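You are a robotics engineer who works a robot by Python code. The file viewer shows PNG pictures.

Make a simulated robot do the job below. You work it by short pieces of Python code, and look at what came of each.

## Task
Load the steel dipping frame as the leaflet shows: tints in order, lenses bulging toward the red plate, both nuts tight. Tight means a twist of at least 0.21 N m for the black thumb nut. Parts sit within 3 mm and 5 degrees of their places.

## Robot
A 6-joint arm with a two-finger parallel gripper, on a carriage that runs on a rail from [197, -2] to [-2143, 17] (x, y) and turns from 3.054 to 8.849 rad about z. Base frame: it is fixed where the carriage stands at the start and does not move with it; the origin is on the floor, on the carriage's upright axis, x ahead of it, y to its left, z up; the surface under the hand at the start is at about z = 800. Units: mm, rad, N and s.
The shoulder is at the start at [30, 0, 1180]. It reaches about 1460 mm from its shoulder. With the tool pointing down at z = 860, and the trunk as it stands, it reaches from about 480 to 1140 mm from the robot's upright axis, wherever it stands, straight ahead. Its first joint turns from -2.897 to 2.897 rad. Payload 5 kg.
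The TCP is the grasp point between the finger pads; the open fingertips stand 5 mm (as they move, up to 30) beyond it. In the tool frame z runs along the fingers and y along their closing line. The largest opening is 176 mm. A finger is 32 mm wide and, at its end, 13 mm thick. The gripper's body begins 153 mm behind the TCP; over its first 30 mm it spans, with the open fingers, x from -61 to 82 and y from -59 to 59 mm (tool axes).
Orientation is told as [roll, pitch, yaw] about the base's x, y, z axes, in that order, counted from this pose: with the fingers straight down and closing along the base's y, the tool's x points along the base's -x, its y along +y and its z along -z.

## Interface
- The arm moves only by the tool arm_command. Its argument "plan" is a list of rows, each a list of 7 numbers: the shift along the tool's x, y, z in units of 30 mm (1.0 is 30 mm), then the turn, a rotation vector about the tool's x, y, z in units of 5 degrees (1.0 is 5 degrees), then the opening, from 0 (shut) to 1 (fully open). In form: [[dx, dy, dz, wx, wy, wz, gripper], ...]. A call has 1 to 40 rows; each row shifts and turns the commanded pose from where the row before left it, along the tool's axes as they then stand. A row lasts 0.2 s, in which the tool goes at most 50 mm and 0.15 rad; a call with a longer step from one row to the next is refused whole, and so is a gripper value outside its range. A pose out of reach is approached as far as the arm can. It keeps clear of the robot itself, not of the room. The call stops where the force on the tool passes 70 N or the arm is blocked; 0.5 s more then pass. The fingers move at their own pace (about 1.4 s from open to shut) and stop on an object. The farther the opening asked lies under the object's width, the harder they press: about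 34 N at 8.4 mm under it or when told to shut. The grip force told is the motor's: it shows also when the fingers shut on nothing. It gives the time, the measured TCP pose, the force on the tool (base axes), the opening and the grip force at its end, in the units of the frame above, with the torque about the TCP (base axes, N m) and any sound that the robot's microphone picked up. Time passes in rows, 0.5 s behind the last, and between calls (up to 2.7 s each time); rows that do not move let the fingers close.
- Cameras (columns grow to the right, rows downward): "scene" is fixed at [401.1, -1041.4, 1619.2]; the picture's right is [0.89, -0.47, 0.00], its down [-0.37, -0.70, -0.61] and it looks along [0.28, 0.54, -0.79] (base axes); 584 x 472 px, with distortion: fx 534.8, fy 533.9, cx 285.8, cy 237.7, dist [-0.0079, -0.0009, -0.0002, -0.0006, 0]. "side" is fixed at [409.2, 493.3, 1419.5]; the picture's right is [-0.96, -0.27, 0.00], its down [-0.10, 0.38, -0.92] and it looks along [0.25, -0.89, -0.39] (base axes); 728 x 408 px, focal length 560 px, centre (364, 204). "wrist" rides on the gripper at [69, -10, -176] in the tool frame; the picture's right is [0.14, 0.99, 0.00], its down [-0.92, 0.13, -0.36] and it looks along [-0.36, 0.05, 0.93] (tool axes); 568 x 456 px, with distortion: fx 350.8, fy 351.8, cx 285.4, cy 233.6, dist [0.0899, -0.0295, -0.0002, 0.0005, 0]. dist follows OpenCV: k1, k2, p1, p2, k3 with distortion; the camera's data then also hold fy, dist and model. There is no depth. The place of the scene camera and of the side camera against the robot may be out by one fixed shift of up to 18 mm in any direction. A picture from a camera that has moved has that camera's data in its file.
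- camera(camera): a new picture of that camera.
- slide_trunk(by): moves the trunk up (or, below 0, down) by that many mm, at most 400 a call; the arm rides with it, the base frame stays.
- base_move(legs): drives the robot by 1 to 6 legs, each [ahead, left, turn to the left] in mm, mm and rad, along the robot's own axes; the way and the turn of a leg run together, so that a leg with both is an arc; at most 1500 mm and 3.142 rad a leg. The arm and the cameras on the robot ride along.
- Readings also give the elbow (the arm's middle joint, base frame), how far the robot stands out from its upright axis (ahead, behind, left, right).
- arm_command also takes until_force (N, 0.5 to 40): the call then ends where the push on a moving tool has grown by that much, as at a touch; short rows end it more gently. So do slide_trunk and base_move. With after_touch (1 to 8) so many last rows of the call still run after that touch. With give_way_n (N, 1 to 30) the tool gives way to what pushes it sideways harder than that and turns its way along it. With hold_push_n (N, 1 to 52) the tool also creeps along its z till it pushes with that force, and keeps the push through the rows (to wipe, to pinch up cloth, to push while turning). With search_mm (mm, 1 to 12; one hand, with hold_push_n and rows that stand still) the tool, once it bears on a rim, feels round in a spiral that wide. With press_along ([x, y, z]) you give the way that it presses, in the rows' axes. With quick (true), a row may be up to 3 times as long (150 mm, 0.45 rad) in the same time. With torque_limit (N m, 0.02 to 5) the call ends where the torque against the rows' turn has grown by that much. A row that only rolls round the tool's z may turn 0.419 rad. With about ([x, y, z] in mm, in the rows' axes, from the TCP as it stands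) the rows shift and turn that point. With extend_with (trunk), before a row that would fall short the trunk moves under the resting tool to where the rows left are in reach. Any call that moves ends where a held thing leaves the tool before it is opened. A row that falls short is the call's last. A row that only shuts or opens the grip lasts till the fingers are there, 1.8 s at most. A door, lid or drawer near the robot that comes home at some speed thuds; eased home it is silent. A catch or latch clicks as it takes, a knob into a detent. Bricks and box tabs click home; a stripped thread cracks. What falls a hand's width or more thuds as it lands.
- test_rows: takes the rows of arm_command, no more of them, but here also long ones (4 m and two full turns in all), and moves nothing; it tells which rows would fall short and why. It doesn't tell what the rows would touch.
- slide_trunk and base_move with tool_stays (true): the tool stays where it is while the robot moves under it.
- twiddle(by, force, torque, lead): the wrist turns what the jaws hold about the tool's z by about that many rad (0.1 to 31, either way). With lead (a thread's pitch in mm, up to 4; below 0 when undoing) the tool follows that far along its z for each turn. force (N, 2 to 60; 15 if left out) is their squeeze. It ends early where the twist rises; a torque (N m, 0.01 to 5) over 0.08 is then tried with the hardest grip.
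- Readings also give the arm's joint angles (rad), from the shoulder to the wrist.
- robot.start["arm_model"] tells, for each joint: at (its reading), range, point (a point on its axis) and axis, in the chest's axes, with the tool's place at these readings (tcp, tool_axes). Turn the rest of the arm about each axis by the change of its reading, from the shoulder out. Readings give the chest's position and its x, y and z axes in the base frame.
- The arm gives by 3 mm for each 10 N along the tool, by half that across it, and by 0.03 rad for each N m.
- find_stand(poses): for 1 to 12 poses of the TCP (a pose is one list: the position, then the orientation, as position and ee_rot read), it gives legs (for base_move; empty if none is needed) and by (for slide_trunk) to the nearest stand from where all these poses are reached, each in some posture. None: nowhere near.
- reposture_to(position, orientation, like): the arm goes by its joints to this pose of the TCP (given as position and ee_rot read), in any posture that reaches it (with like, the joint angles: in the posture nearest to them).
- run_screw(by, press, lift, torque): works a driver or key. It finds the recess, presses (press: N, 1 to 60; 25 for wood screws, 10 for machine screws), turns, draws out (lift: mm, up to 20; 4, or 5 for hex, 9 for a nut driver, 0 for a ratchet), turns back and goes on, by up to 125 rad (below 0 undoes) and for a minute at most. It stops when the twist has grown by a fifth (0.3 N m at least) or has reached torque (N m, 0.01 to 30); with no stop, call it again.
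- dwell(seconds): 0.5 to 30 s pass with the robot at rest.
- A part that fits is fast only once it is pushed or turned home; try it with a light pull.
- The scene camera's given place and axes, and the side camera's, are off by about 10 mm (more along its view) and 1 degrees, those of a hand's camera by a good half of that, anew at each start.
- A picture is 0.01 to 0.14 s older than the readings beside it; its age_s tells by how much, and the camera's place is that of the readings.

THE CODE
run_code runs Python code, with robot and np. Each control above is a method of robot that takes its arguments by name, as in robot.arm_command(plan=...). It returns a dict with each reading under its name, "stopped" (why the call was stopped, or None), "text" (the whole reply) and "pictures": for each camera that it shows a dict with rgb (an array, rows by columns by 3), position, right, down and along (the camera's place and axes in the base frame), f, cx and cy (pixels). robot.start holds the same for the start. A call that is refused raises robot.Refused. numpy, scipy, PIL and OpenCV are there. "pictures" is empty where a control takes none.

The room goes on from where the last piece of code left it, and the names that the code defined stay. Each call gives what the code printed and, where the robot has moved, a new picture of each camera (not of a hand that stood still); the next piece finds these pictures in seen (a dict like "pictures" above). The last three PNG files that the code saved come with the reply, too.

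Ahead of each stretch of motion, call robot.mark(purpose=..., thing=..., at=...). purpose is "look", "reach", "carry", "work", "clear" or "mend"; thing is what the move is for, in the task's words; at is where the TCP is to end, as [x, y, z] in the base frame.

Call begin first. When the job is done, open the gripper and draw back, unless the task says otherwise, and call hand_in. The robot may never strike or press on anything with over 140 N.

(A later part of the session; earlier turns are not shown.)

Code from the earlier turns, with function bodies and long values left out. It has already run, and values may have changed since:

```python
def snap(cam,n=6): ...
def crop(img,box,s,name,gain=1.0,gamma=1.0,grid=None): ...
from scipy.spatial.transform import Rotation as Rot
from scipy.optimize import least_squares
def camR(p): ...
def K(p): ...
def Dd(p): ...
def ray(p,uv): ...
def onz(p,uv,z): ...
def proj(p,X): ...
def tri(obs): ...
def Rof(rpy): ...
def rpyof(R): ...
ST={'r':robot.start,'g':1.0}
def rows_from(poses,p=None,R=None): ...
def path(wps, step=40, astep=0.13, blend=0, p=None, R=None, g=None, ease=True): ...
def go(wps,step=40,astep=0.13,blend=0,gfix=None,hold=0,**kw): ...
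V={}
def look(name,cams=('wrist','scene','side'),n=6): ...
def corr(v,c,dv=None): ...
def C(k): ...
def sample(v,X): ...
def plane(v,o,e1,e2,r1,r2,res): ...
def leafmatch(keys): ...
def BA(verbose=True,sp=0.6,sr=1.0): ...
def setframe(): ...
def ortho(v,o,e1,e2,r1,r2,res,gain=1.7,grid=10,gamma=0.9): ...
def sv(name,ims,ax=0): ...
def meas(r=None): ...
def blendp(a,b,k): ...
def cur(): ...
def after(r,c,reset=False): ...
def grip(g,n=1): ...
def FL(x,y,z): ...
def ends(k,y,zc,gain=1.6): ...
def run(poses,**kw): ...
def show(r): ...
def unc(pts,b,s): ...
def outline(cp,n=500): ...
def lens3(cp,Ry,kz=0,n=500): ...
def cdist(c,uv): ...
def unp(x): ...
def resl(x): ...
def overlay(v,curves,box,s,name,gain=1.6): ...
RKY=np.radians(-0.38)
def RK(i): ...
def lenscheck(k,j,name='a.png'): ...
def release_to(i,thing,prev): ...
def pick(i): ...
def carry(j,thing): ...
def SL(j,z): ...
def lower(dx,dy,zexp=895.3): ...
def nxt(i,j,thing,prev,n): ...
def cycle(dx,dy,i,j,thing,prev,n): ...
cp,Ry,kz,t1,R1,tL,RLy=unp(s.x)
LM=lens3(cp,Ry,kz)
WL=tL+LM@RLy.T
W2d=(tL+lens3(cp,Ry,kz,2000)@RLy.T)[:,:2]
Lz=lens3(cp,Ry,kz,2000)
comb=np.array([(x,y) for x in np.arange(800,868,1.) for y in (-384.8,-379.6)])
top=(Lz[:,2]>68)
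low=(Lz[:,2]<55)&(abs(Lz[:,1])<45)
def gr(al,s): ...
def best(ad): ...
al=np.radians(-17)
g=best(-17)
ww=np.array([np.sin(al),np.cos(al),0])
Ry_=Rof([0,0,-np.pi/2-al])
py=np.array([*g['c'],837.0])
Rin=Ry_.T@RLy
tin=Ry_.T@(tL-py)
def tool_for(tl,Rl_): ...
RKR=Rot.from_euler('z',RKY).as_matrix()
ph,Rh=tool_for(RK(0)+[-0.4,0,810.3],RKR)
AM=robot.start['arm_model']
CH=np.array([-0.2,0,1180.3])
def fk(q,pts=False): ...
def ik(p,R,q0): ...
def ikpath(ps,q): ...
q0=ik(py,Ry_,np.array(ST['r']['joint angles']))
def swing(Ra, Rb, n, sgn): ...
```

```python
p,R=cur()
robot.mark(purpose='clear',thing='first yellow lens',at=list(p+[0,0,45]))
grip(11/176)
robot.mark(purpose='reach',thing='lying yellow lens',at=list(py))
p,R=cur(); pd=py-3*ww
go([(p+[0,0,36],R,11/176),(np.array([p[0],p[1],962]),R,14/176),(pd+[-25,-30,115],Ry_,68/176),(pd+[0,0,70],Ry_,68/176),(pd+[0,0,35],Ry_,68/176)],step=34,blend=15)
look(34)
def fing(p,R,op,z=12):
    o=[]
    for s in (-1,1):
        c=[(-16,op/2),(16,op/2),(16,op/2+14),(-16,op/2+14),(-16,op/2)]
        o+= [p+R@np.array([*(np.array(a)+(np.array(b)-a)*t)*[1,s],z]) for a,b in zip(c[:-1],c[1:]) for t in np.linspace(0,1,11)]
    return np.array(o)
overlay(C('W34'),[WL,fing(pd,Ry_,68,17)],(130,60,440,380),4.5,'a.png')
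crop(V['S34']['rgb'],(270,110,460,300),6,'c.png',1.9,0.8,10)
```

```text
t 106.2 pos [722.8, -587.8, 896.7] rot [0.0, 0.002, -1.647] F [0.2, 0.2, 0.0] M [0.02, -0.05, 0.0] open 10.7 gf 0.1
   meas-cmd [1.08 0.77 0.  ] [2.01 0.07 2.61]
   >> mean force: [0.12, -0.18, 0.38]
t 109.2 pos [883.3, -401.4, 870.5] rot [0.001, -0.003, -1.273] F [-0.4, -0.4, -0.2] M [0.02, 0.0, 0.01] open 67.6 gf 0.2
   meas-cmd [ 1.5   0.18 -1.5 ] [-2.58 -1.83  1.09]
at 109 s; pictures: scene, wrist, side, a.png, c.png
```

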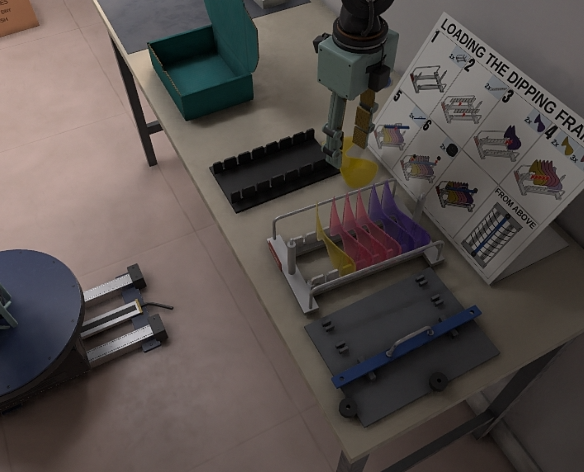

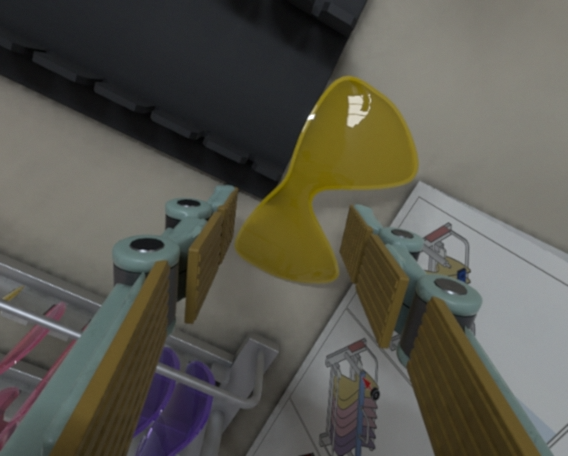

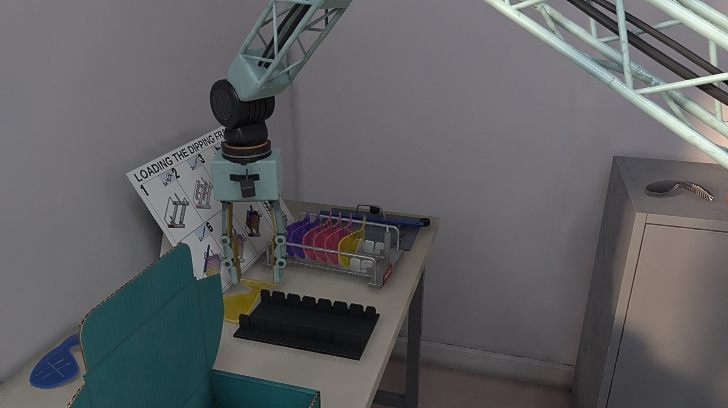

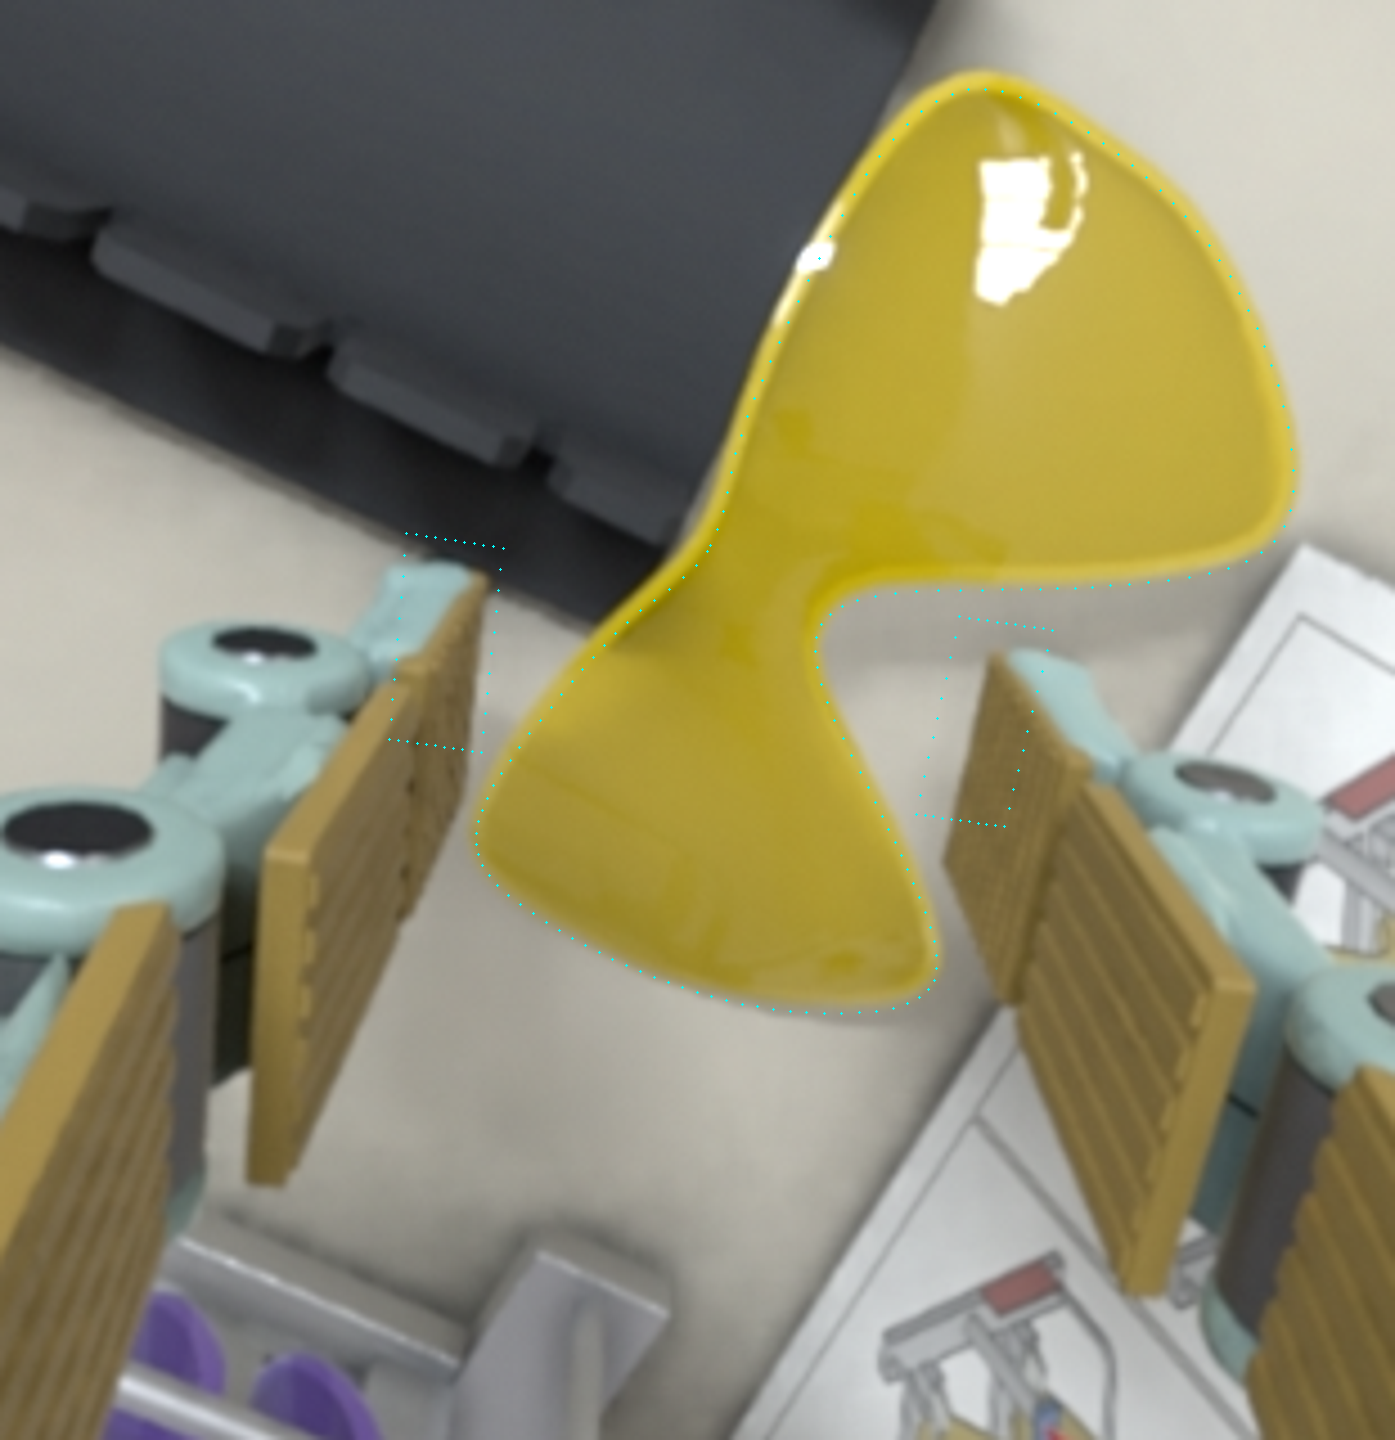

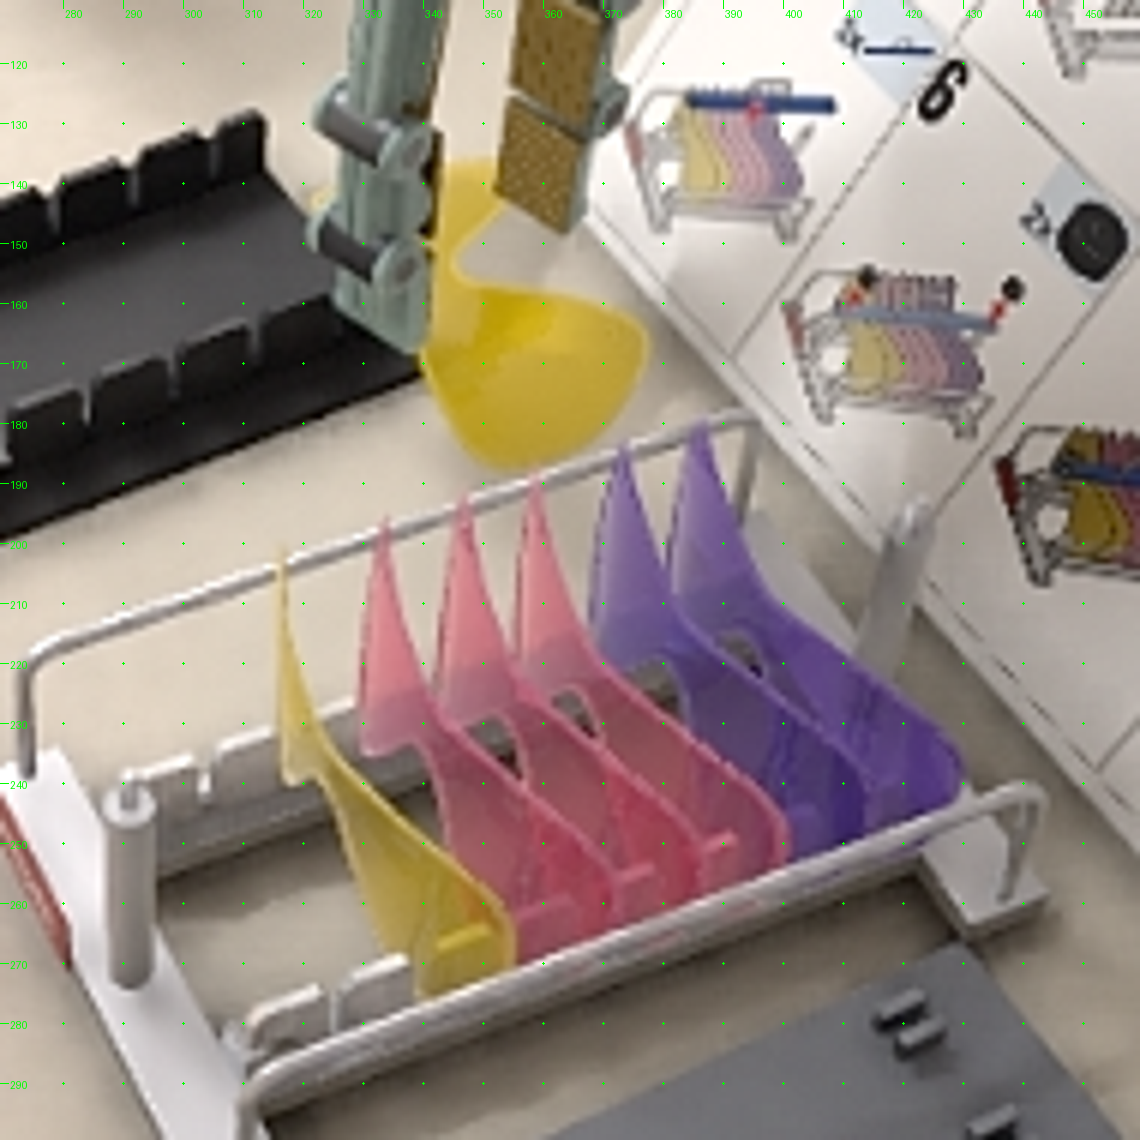

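```python
r=go([(pd+0.5*ww+[-0.5,0,1],Ry_,68/176)],step=12,until_force=3)
if not r['stopped']:
    q=py+1.2*ww+[-0.5,0,1]; p,R=cur()
    run([(p+(q-p)*0.3,Ry_,0),(q,Ry_,0)]+[(q,Ry_,0)]*3)
look(35)
overlay(C('W35'),[WL],(130,40,440,380),4.2,'a.png')
crop(V['S35']['rgb'],(300,110,400,210),10,'b.png',1.9,0.8,10)
crop(V['D35']['rgb'],(200,240,310,340),10,'c.png',1.6,0.8,10)
```

```text
t 111.1 pos [881.2, -400.0, 838.4] rot [0.001, -0.002, -1.273] F [0.1, -0.1, 0.3] M [-0.01, 0.01, -0.01] open 67.6 gf 0.0
   meas-cmd [0.05 1.1  0.4 ] [-1.62 -1.54  1.09]
t 112.4 pos [879.6, -396.8, 838.2] rot [-0.001, 0.002, -1.273] F [0.4, 0.6, -0.3] M [0.0, 0.0, 0.0] open 54.9 gf 33.4
   meas-cmd [-0.47  0.76  0.2 ] [1.62 1.54 1.09]
   >> mean force: [0.08, 0.24, 0.16]
at 112 s; pictures: scene, wrist, side, a.png, b.png, c.png
```

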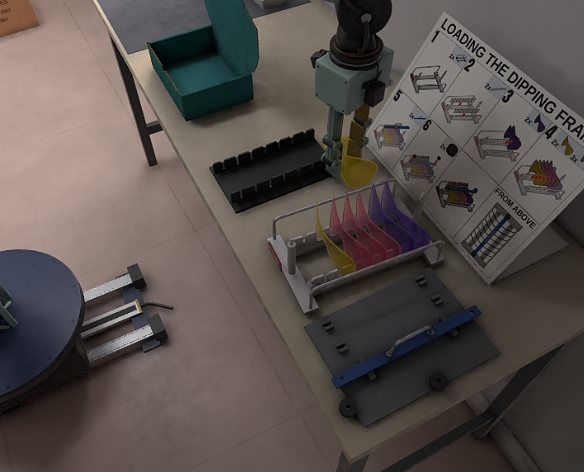

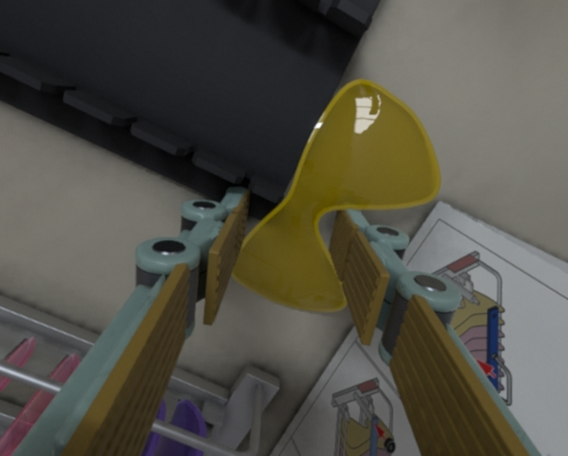

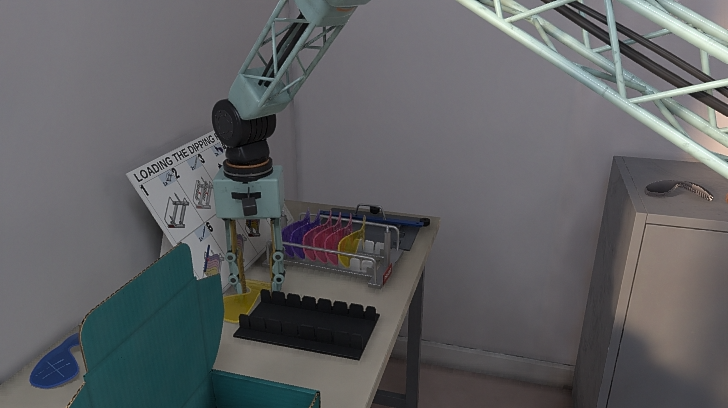

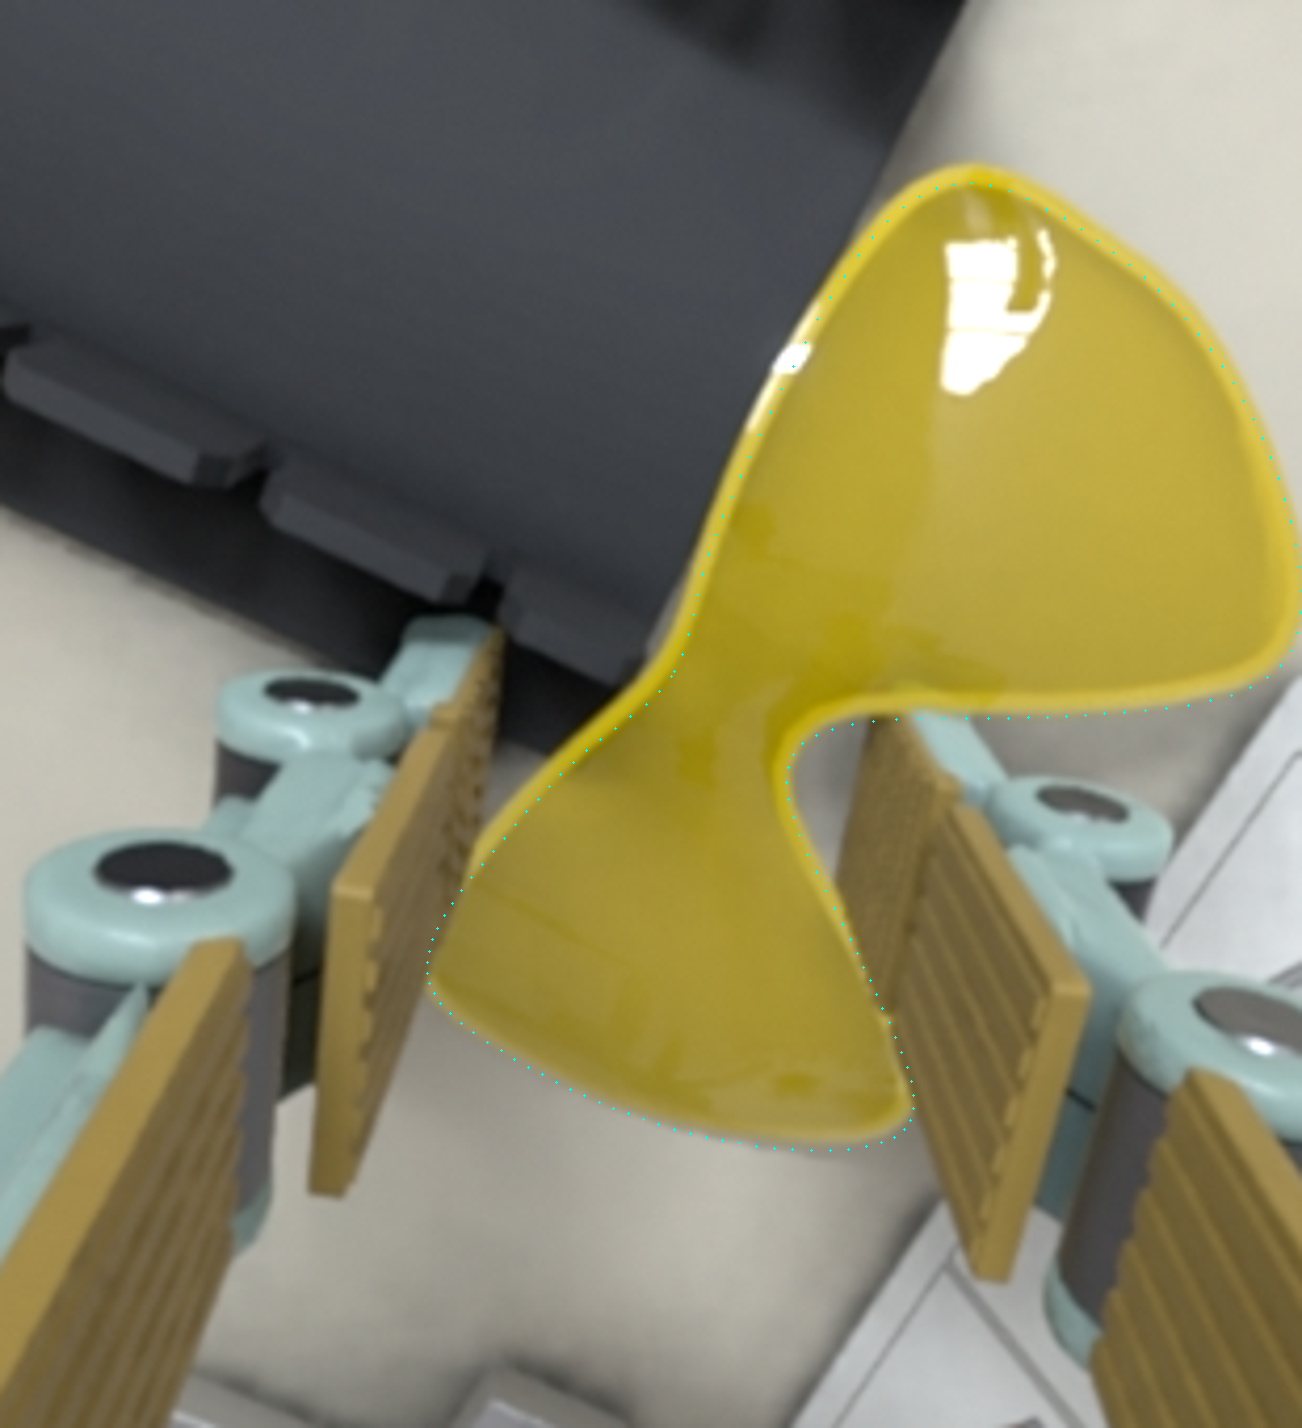

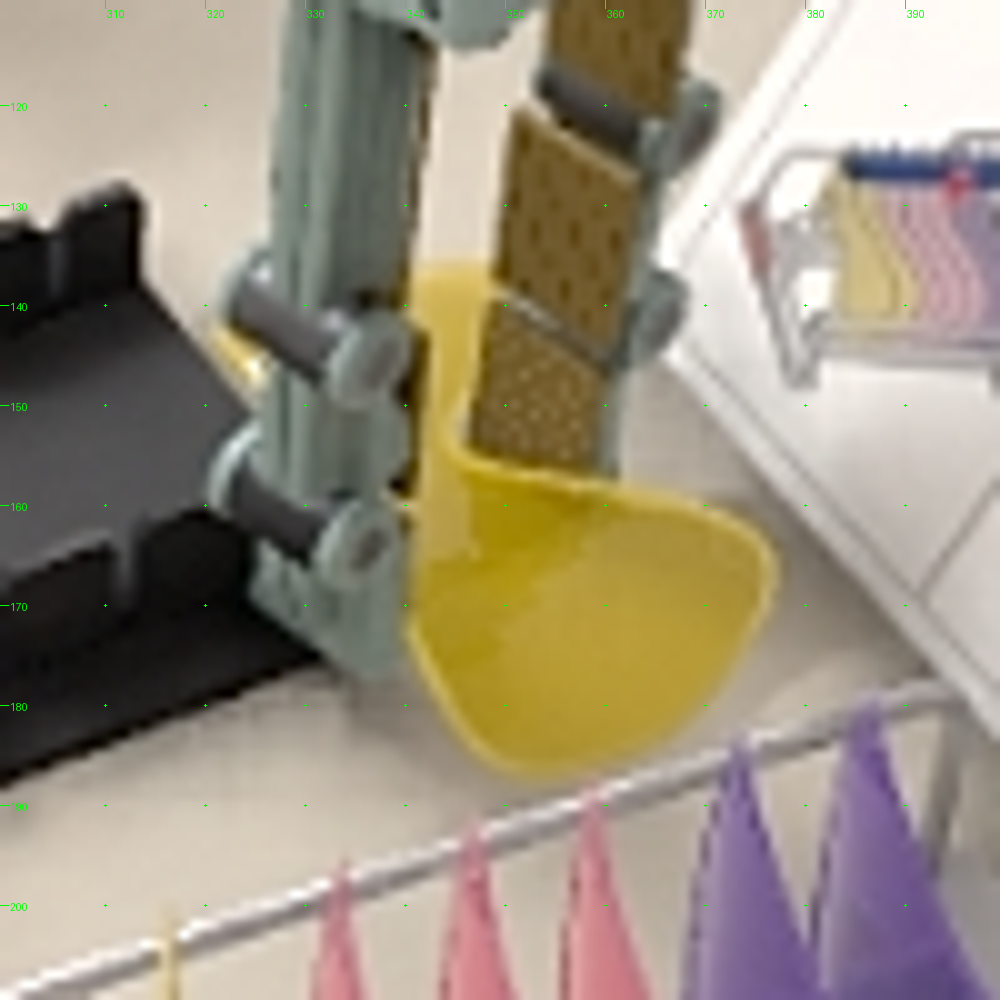

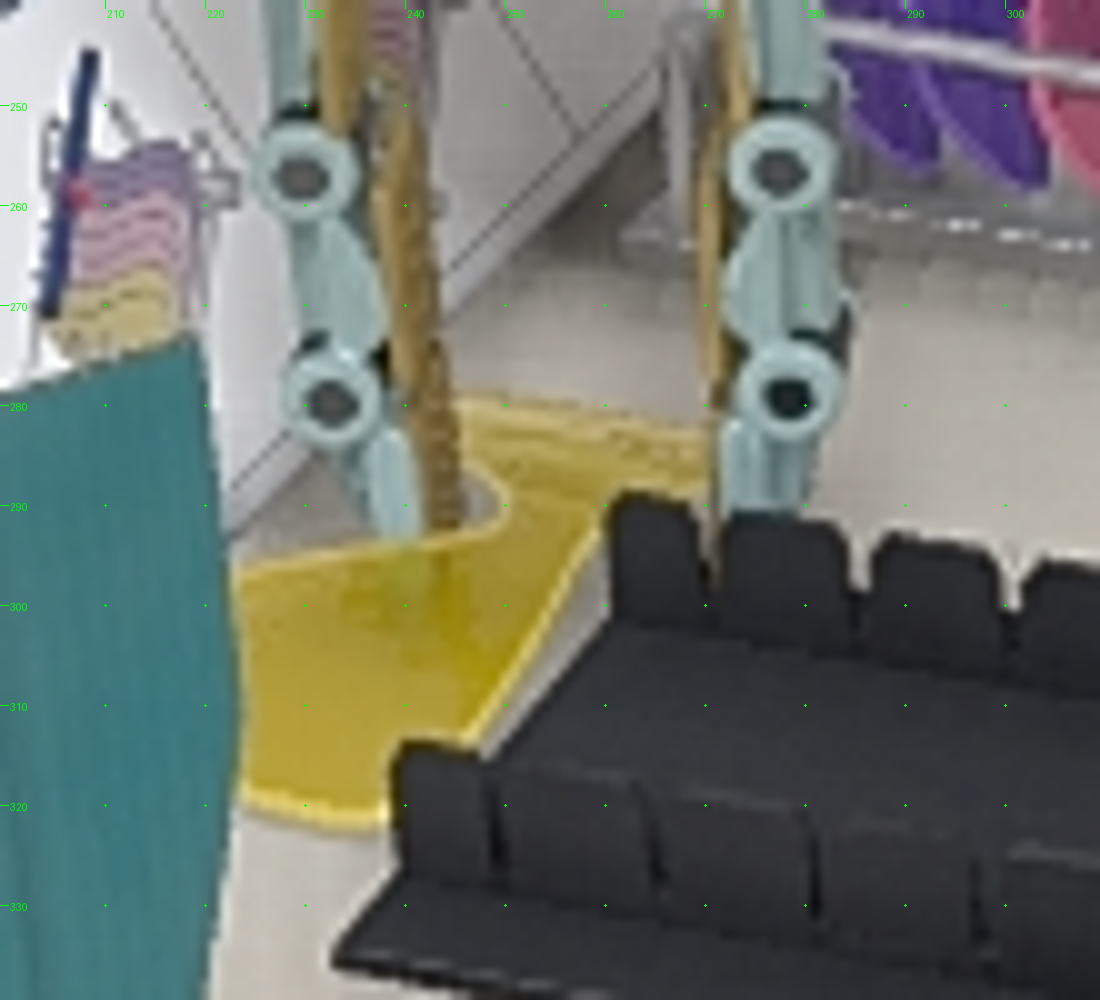

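```python
p,R=cur(); Rin=R.T@RLy; tin=R.T@(tL+[-0.3,1.0,0]-p)
ph,Rh=tool_for(RK(2)+[-0.4,0,810.3],RKR); print(ph)
robot.mark(purpose='carry',thing='lying yellow lens, to stand it in the rack',at=list(ph))
go([(p+[3,0,20],R,0),(p+[0,0,75],R,0)],step=22,blend=8)
look(36)
def held(k): return V[k]['tp']+(tin+LM@Rin.T)@V[k]['tR'].T
overlay(C('W36'),[held('W36')],(130,40,460,380),3.5,'a.png')
p,R=cur(); qa=ik(p,R,np.array(ST['r']['joint angles'])); qb=ik(ph+[0,0,70],Rh,np.array([0.8,1.2,0,2.4,2.2,1.85,0.7]))
print(qa,qb)
body=np.array([(x,y,z) for x in (-61,95) for y in (-62,62) for z in (-153,-260)]+[(x,y,z) for x in (-19,19) for y in (-58,58) for z in (-70,-15,30)],float)
for s in np.linspace(0,1,11):
    a,A=fk(qa+(qb-qa)*s); Lw=a+(tin+LM@Rin.T)@A.T; B=a+body@A.T
    print(round(s,1),a,A[:,2],'lens',Lw.min(0),Lw.max(0),'body',B.min(0),B.max(0))
print('table edge',onz(C('W15'),(70,200),799),onz(C('W15'),(82,400),799),'box',onz(C('W0'),(372,320),799),tri([(C('W0'),(402,220)),(C('S0'),(180,99))]))
```

```text
[ 693.01 -322.41  870.69]
t 113.9 pos [880.6, -397.8, 913.6] rot [-0.001, 0.002, -1.273] F [-0.1, 0.2, -0.6] M [0.0, 0.02, -0.05] open 54.9 gf 33.2
   meas-cmd [ 0.59 -0.33  0.58] [1.42 1.35 0.95]
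[0.44 0.95 0.   1.34 0.   0.85 0.84] [0.77 1.19 0.   2.39 2.31 1.91 0.85]
0.0 [ 880.08 -397.5   913.09] [-0.  0. -1.] lens [ 858.04 -460.26  873.1 ] [ 947.2  -309.04  896.04] body [ 793.04 -474.07  883.07] [ 957.3  -288.57 1173.14]
0.1 [ 803.31 -323.5   866.16] [-0.11  0.27 -0.96] lens [ 769.44 -375.97  811.49] [ 877.05 -230.43  858.6 ] body [ 740.92 -458.21  827.61] [ 898.25 -265.98 1146.32]
0.2 [ 745.96 -246.68  849.7 ] [-0.14  0.52 -0.84] lens [ 701.68 -285.74  783.89] [ 825.99 -157.09  858.7 ] body [ 682.29 -437.38  803.79] [ 856.2  -212.36 1128.19]
0.3 [ 712.   -178.44  857.73] [-0.09  0.74 -0.67] lens [ 661.23 -203.57  785.22] [ 797.9  -100.89  882.7 ] body [ 646.58 -421.28  806.35] [ 826.88 -133.77 1114.84]
0.4 [ 700.86 -128.71  881.51] [ 0.04  0.88 -0.47] lens [ 649.19 -139.64  806.35] [792.83 -70.88 917.82] body [ 606.27 -398.71  826.78] [ 797.98  -79.08 1102.79]
0.5 [ 707.58 -104.43  911.3 ] [ 0.23  0.94 -0.27] lens [ 661.33 -108.15  836.63] [804.74 -60.96 952.99] body [ 564.43 -373.36  855.02] [ 779.24  -55.18 1089.73]
0.6 [ 723.72 -108.39  938.13] [ 0.44  0.89 -0.1 ] lens [ 688.93 -125.49  866.53] [822.22 -49.47 979.52] body [ 530.33 -386.99  866.82] [ 785.03  -54.78 1074.84]
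0.7 [ 739.08 -138.94  955.53] [0.66 0.75 0.02] lens [ 720.55 -172.8   888.25] [832.77 -70.01 992.28] body [ 502.39 -408.83  864.68] [ 797.58  -83.12 1060.69]
0.8 [ 743.66 -190.51  960.58] [0.84 0.54 0.07] lens [ 743.84 -246.19  897.33] [ 825.37 -117.84  990.47] body [ 478.37 -425.47  857.21] [ 796.32 -136.75 1051.73]
0.9 [ 729.68 -254.8   954.21] [0.96 0.28 0.07] lens [ 744.35 -330.43  893.44] [ 792.65 -184.78  977.43] body [ 455.8  -434.25  853.57] [ 773.14 -206.58 1040.46]
1.0 [ 693.01 -322.41  940.69] [ 1.   -0.    0.02] lens [ 710.26 -412.13  880.18] [ 733.32 -260.84  959.42] body [ 430.58 -433.7   853.31] [ 724.49 -241.26 1031.17]
table edge [ 588.37 -382.57  799.  ] [ 587.28 -611.92  799.  ] box [ 817.66 -100.14  799.  ] (array([ 625.88, -129.89,  881.52]), [array([-1.1,  5.9]), array([-3. ,  1.7])])
at 114 s; pictures: scene, wrist, side, a.png
```

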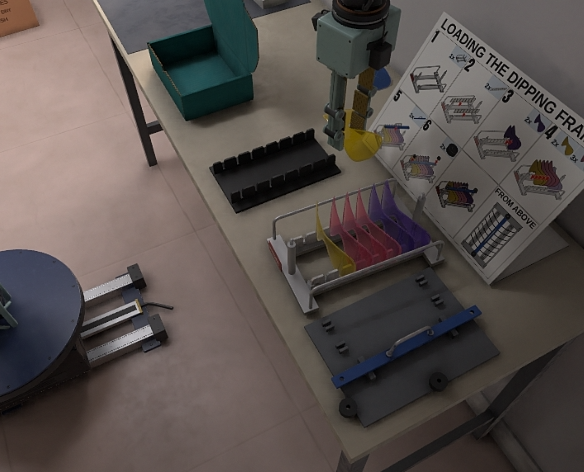

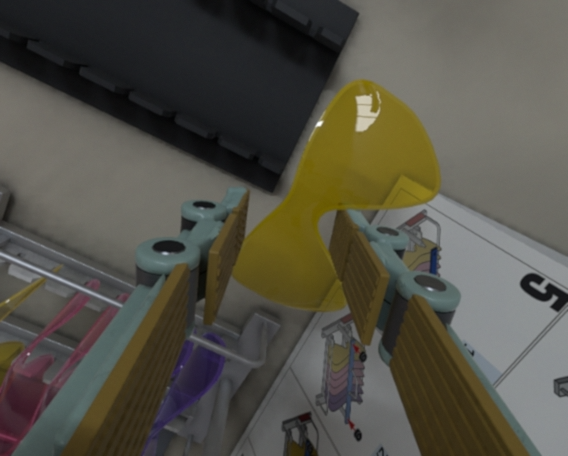

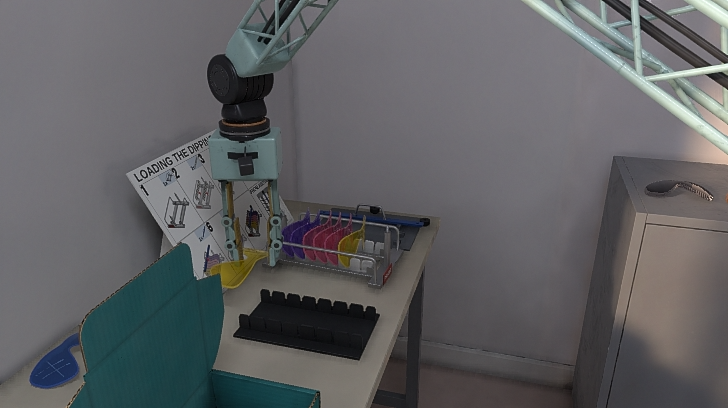

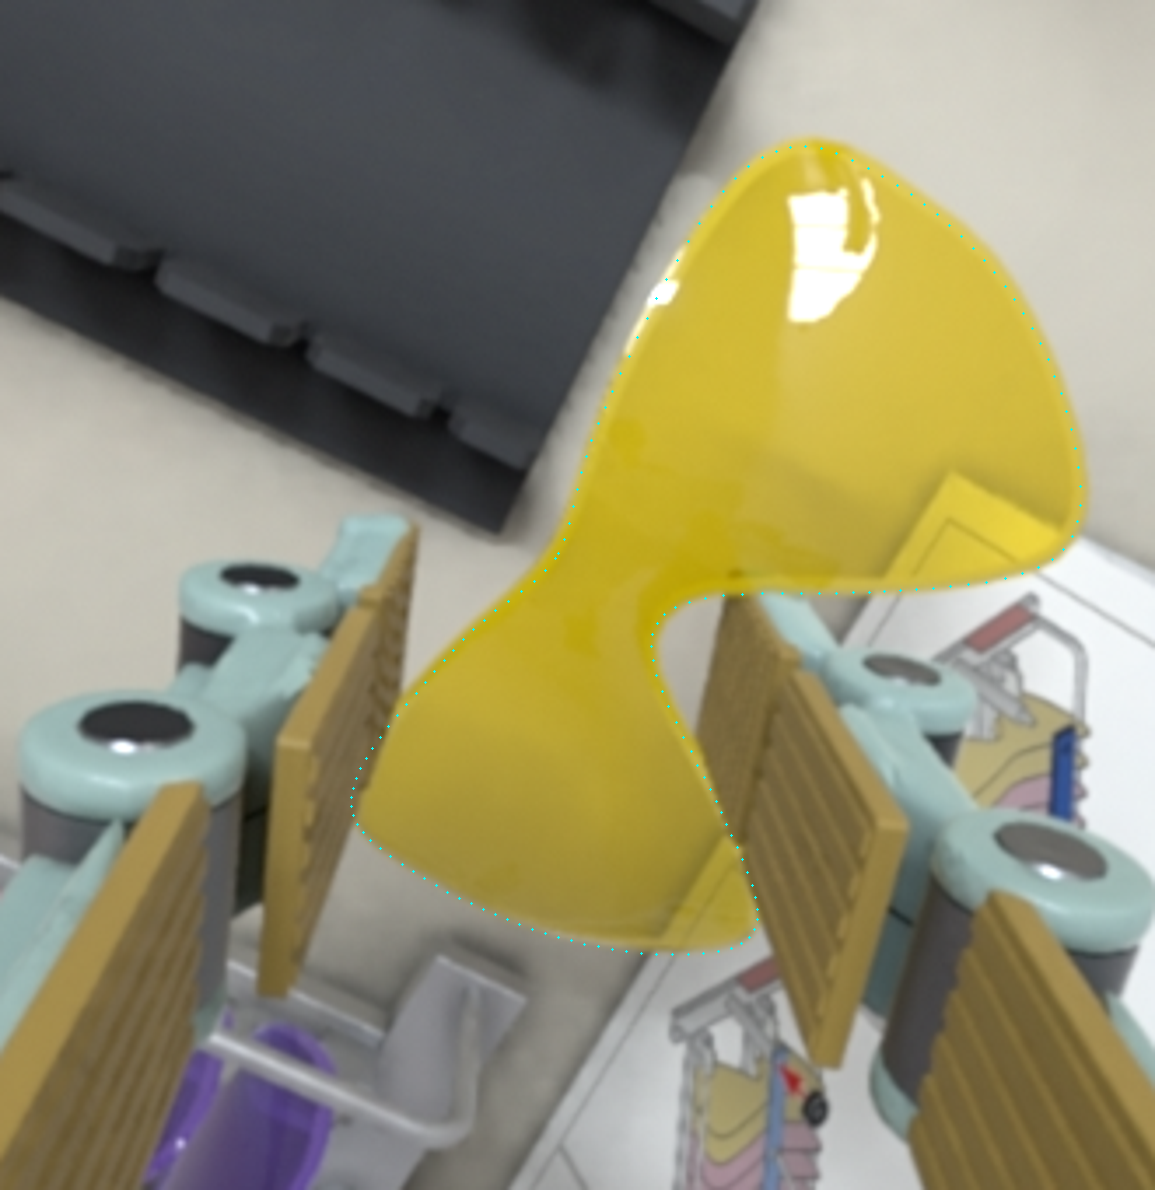

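```python
body=np.array([(x,y,z) for x in (-61,95) for y in (-62,62) for z in (-153,-260,-400)]+[(x,y,z) for x in (-19,19) for y in (-58,58) for z in (-150,-70,-15,30)],float)
p,R=cur(); N=32
Rs,ro=swing(R,Rh,200,1); b=ph+[0,0,36]
ps=[]
w=np.ones(N); w[:2]=[0.4,0.8]; w[-3:]=[0.8,0.55,0.3]; ss=np.cumsum(w)/w.sum()
for s in ss:
    A=Rot.from_rotvec([0.25*np.sin(np.pi*s)*(1.3-s),0,0]).as_matrix()@Rs[int(round(s*200))-1]
    ps.append((p+(b-p)*s+[0,0,55*np.sin(np.pi*s)**0.8 if s<0.9999 else 0],A,0))
Q=ikpath(ps,qa); print(np.abs(np.diff(Q,axis=0)).max(0),Q[:,5].min(),Q[-1])
rows=np.array(rows_from(ps)); print(np.linalg.norm(rows[:,3:6],axis=1).max()*np.radians(5))
def clr(P_):
    on=P_[P_[:,0]>570]; fr=on[(on[:,1]<-485)]; bx=on[on[:,1]>-150]
    return [x[:,2].min().round() if len(x) else None for x in (on,fr,bx)]
ok=True
for a,A,g_ in ps[::3]+ps[-1:]:
    c1,c2=clr(a+(tin+LM@Rin.T)@A.T),clr(a+body@A.T); print(a,c1,c2)
    for c in (c1,c2): ok&=(c[0]>840) and (c[1] is None or c[1]>930) and c[2] is None
t=robot.test_rows(plan=rows.tolist())['text']; print(t,ok)
if ok and t.startswith('every'):
    r=run(ps); print(r['joint angles'])
    look(37)
    overlay(C('W37'),[held('W37')],(130,40,500,400),3.5,'a.png')
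    overlay(C('S37'),[held('W37')],(195,95,325,225),9,'b.png',2)
    overlay(C('D37'),[held('W37')],(280,230,410,360),9,'c.png',2)
```

```text
[0.02 0.05 0.   0.06 0.19 0.1  0.09] 0.4829311932953931 [0.77 1.26 0.   2.35 2.31 1.92 0.83]
0.12692190715317136
[ 877.57 -396.5   917.37] [np.float64(876.0), None, None] [np.float64(886.0), None, None]
[ 860.02 -389.45  935.08] [np.float64(886.0), None, None] [np.float64(894.0), np.float64(1311.0), None]
[ 841.22 -381.91  948.66] [np.float64(891.0), None, None] [np.float64(901.0), np.float64(1190.0), None]
[ 822.42 -374.36  958.22] [np.float64(893.0), None, None] [np.float64(909.0), np.float64(1079.0), None]
[ 803.62 -366.81  963.67] [np.float64(893.0), None, None] [np.float64(919.0), np.float64(1139.0), None]
[ 784.82 -359.27  964.81] [np.float64(891.0), None, None] [np.float64(928.0), None, None]
[ 766.02 -351.72  961.59] [np.float64(886.0), None, None] [np.float64(921.0), None, None]
[ 747.22 -344.17  954.08] [np.float64(878.0), None, None] [np.float64(904.0), None, None]
[ 728.42 -336.63  942.5 ] [np.float64(868.0), None, None] [np.float64(886.0), None, None]
[ 709.62 -329.08  926.86] [np.float64(857.0), None, None] [np.float64(866.0), None, None]
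[ 694.89 -323.17  910.22] [np.float64(848.0), None, None] [np.float64(849.0), None, None]
[ 693.01 -322.41  906.69] [np.float64(846.0), None, None] [np.float64(844.0), None, None]
every row is in reach True
t 120.6 pos [693.0, -323.6, 908.1] rot [-1.597, 0.404, 1.557] F [-0.4, 0.5, -0.2] M [0.01, -0.11, 0.0] open 54.5 gf 33.0
   meas-cmd [-0.01 -1.19  1.41] [-0.95  0.7  -0.75]
[0.773, 1.253, 0.0, 2.353, 2.306, 1.922, 0.829]
at 121 s; pictures: scene, wrist, side, a.png, b.png, c.png
```

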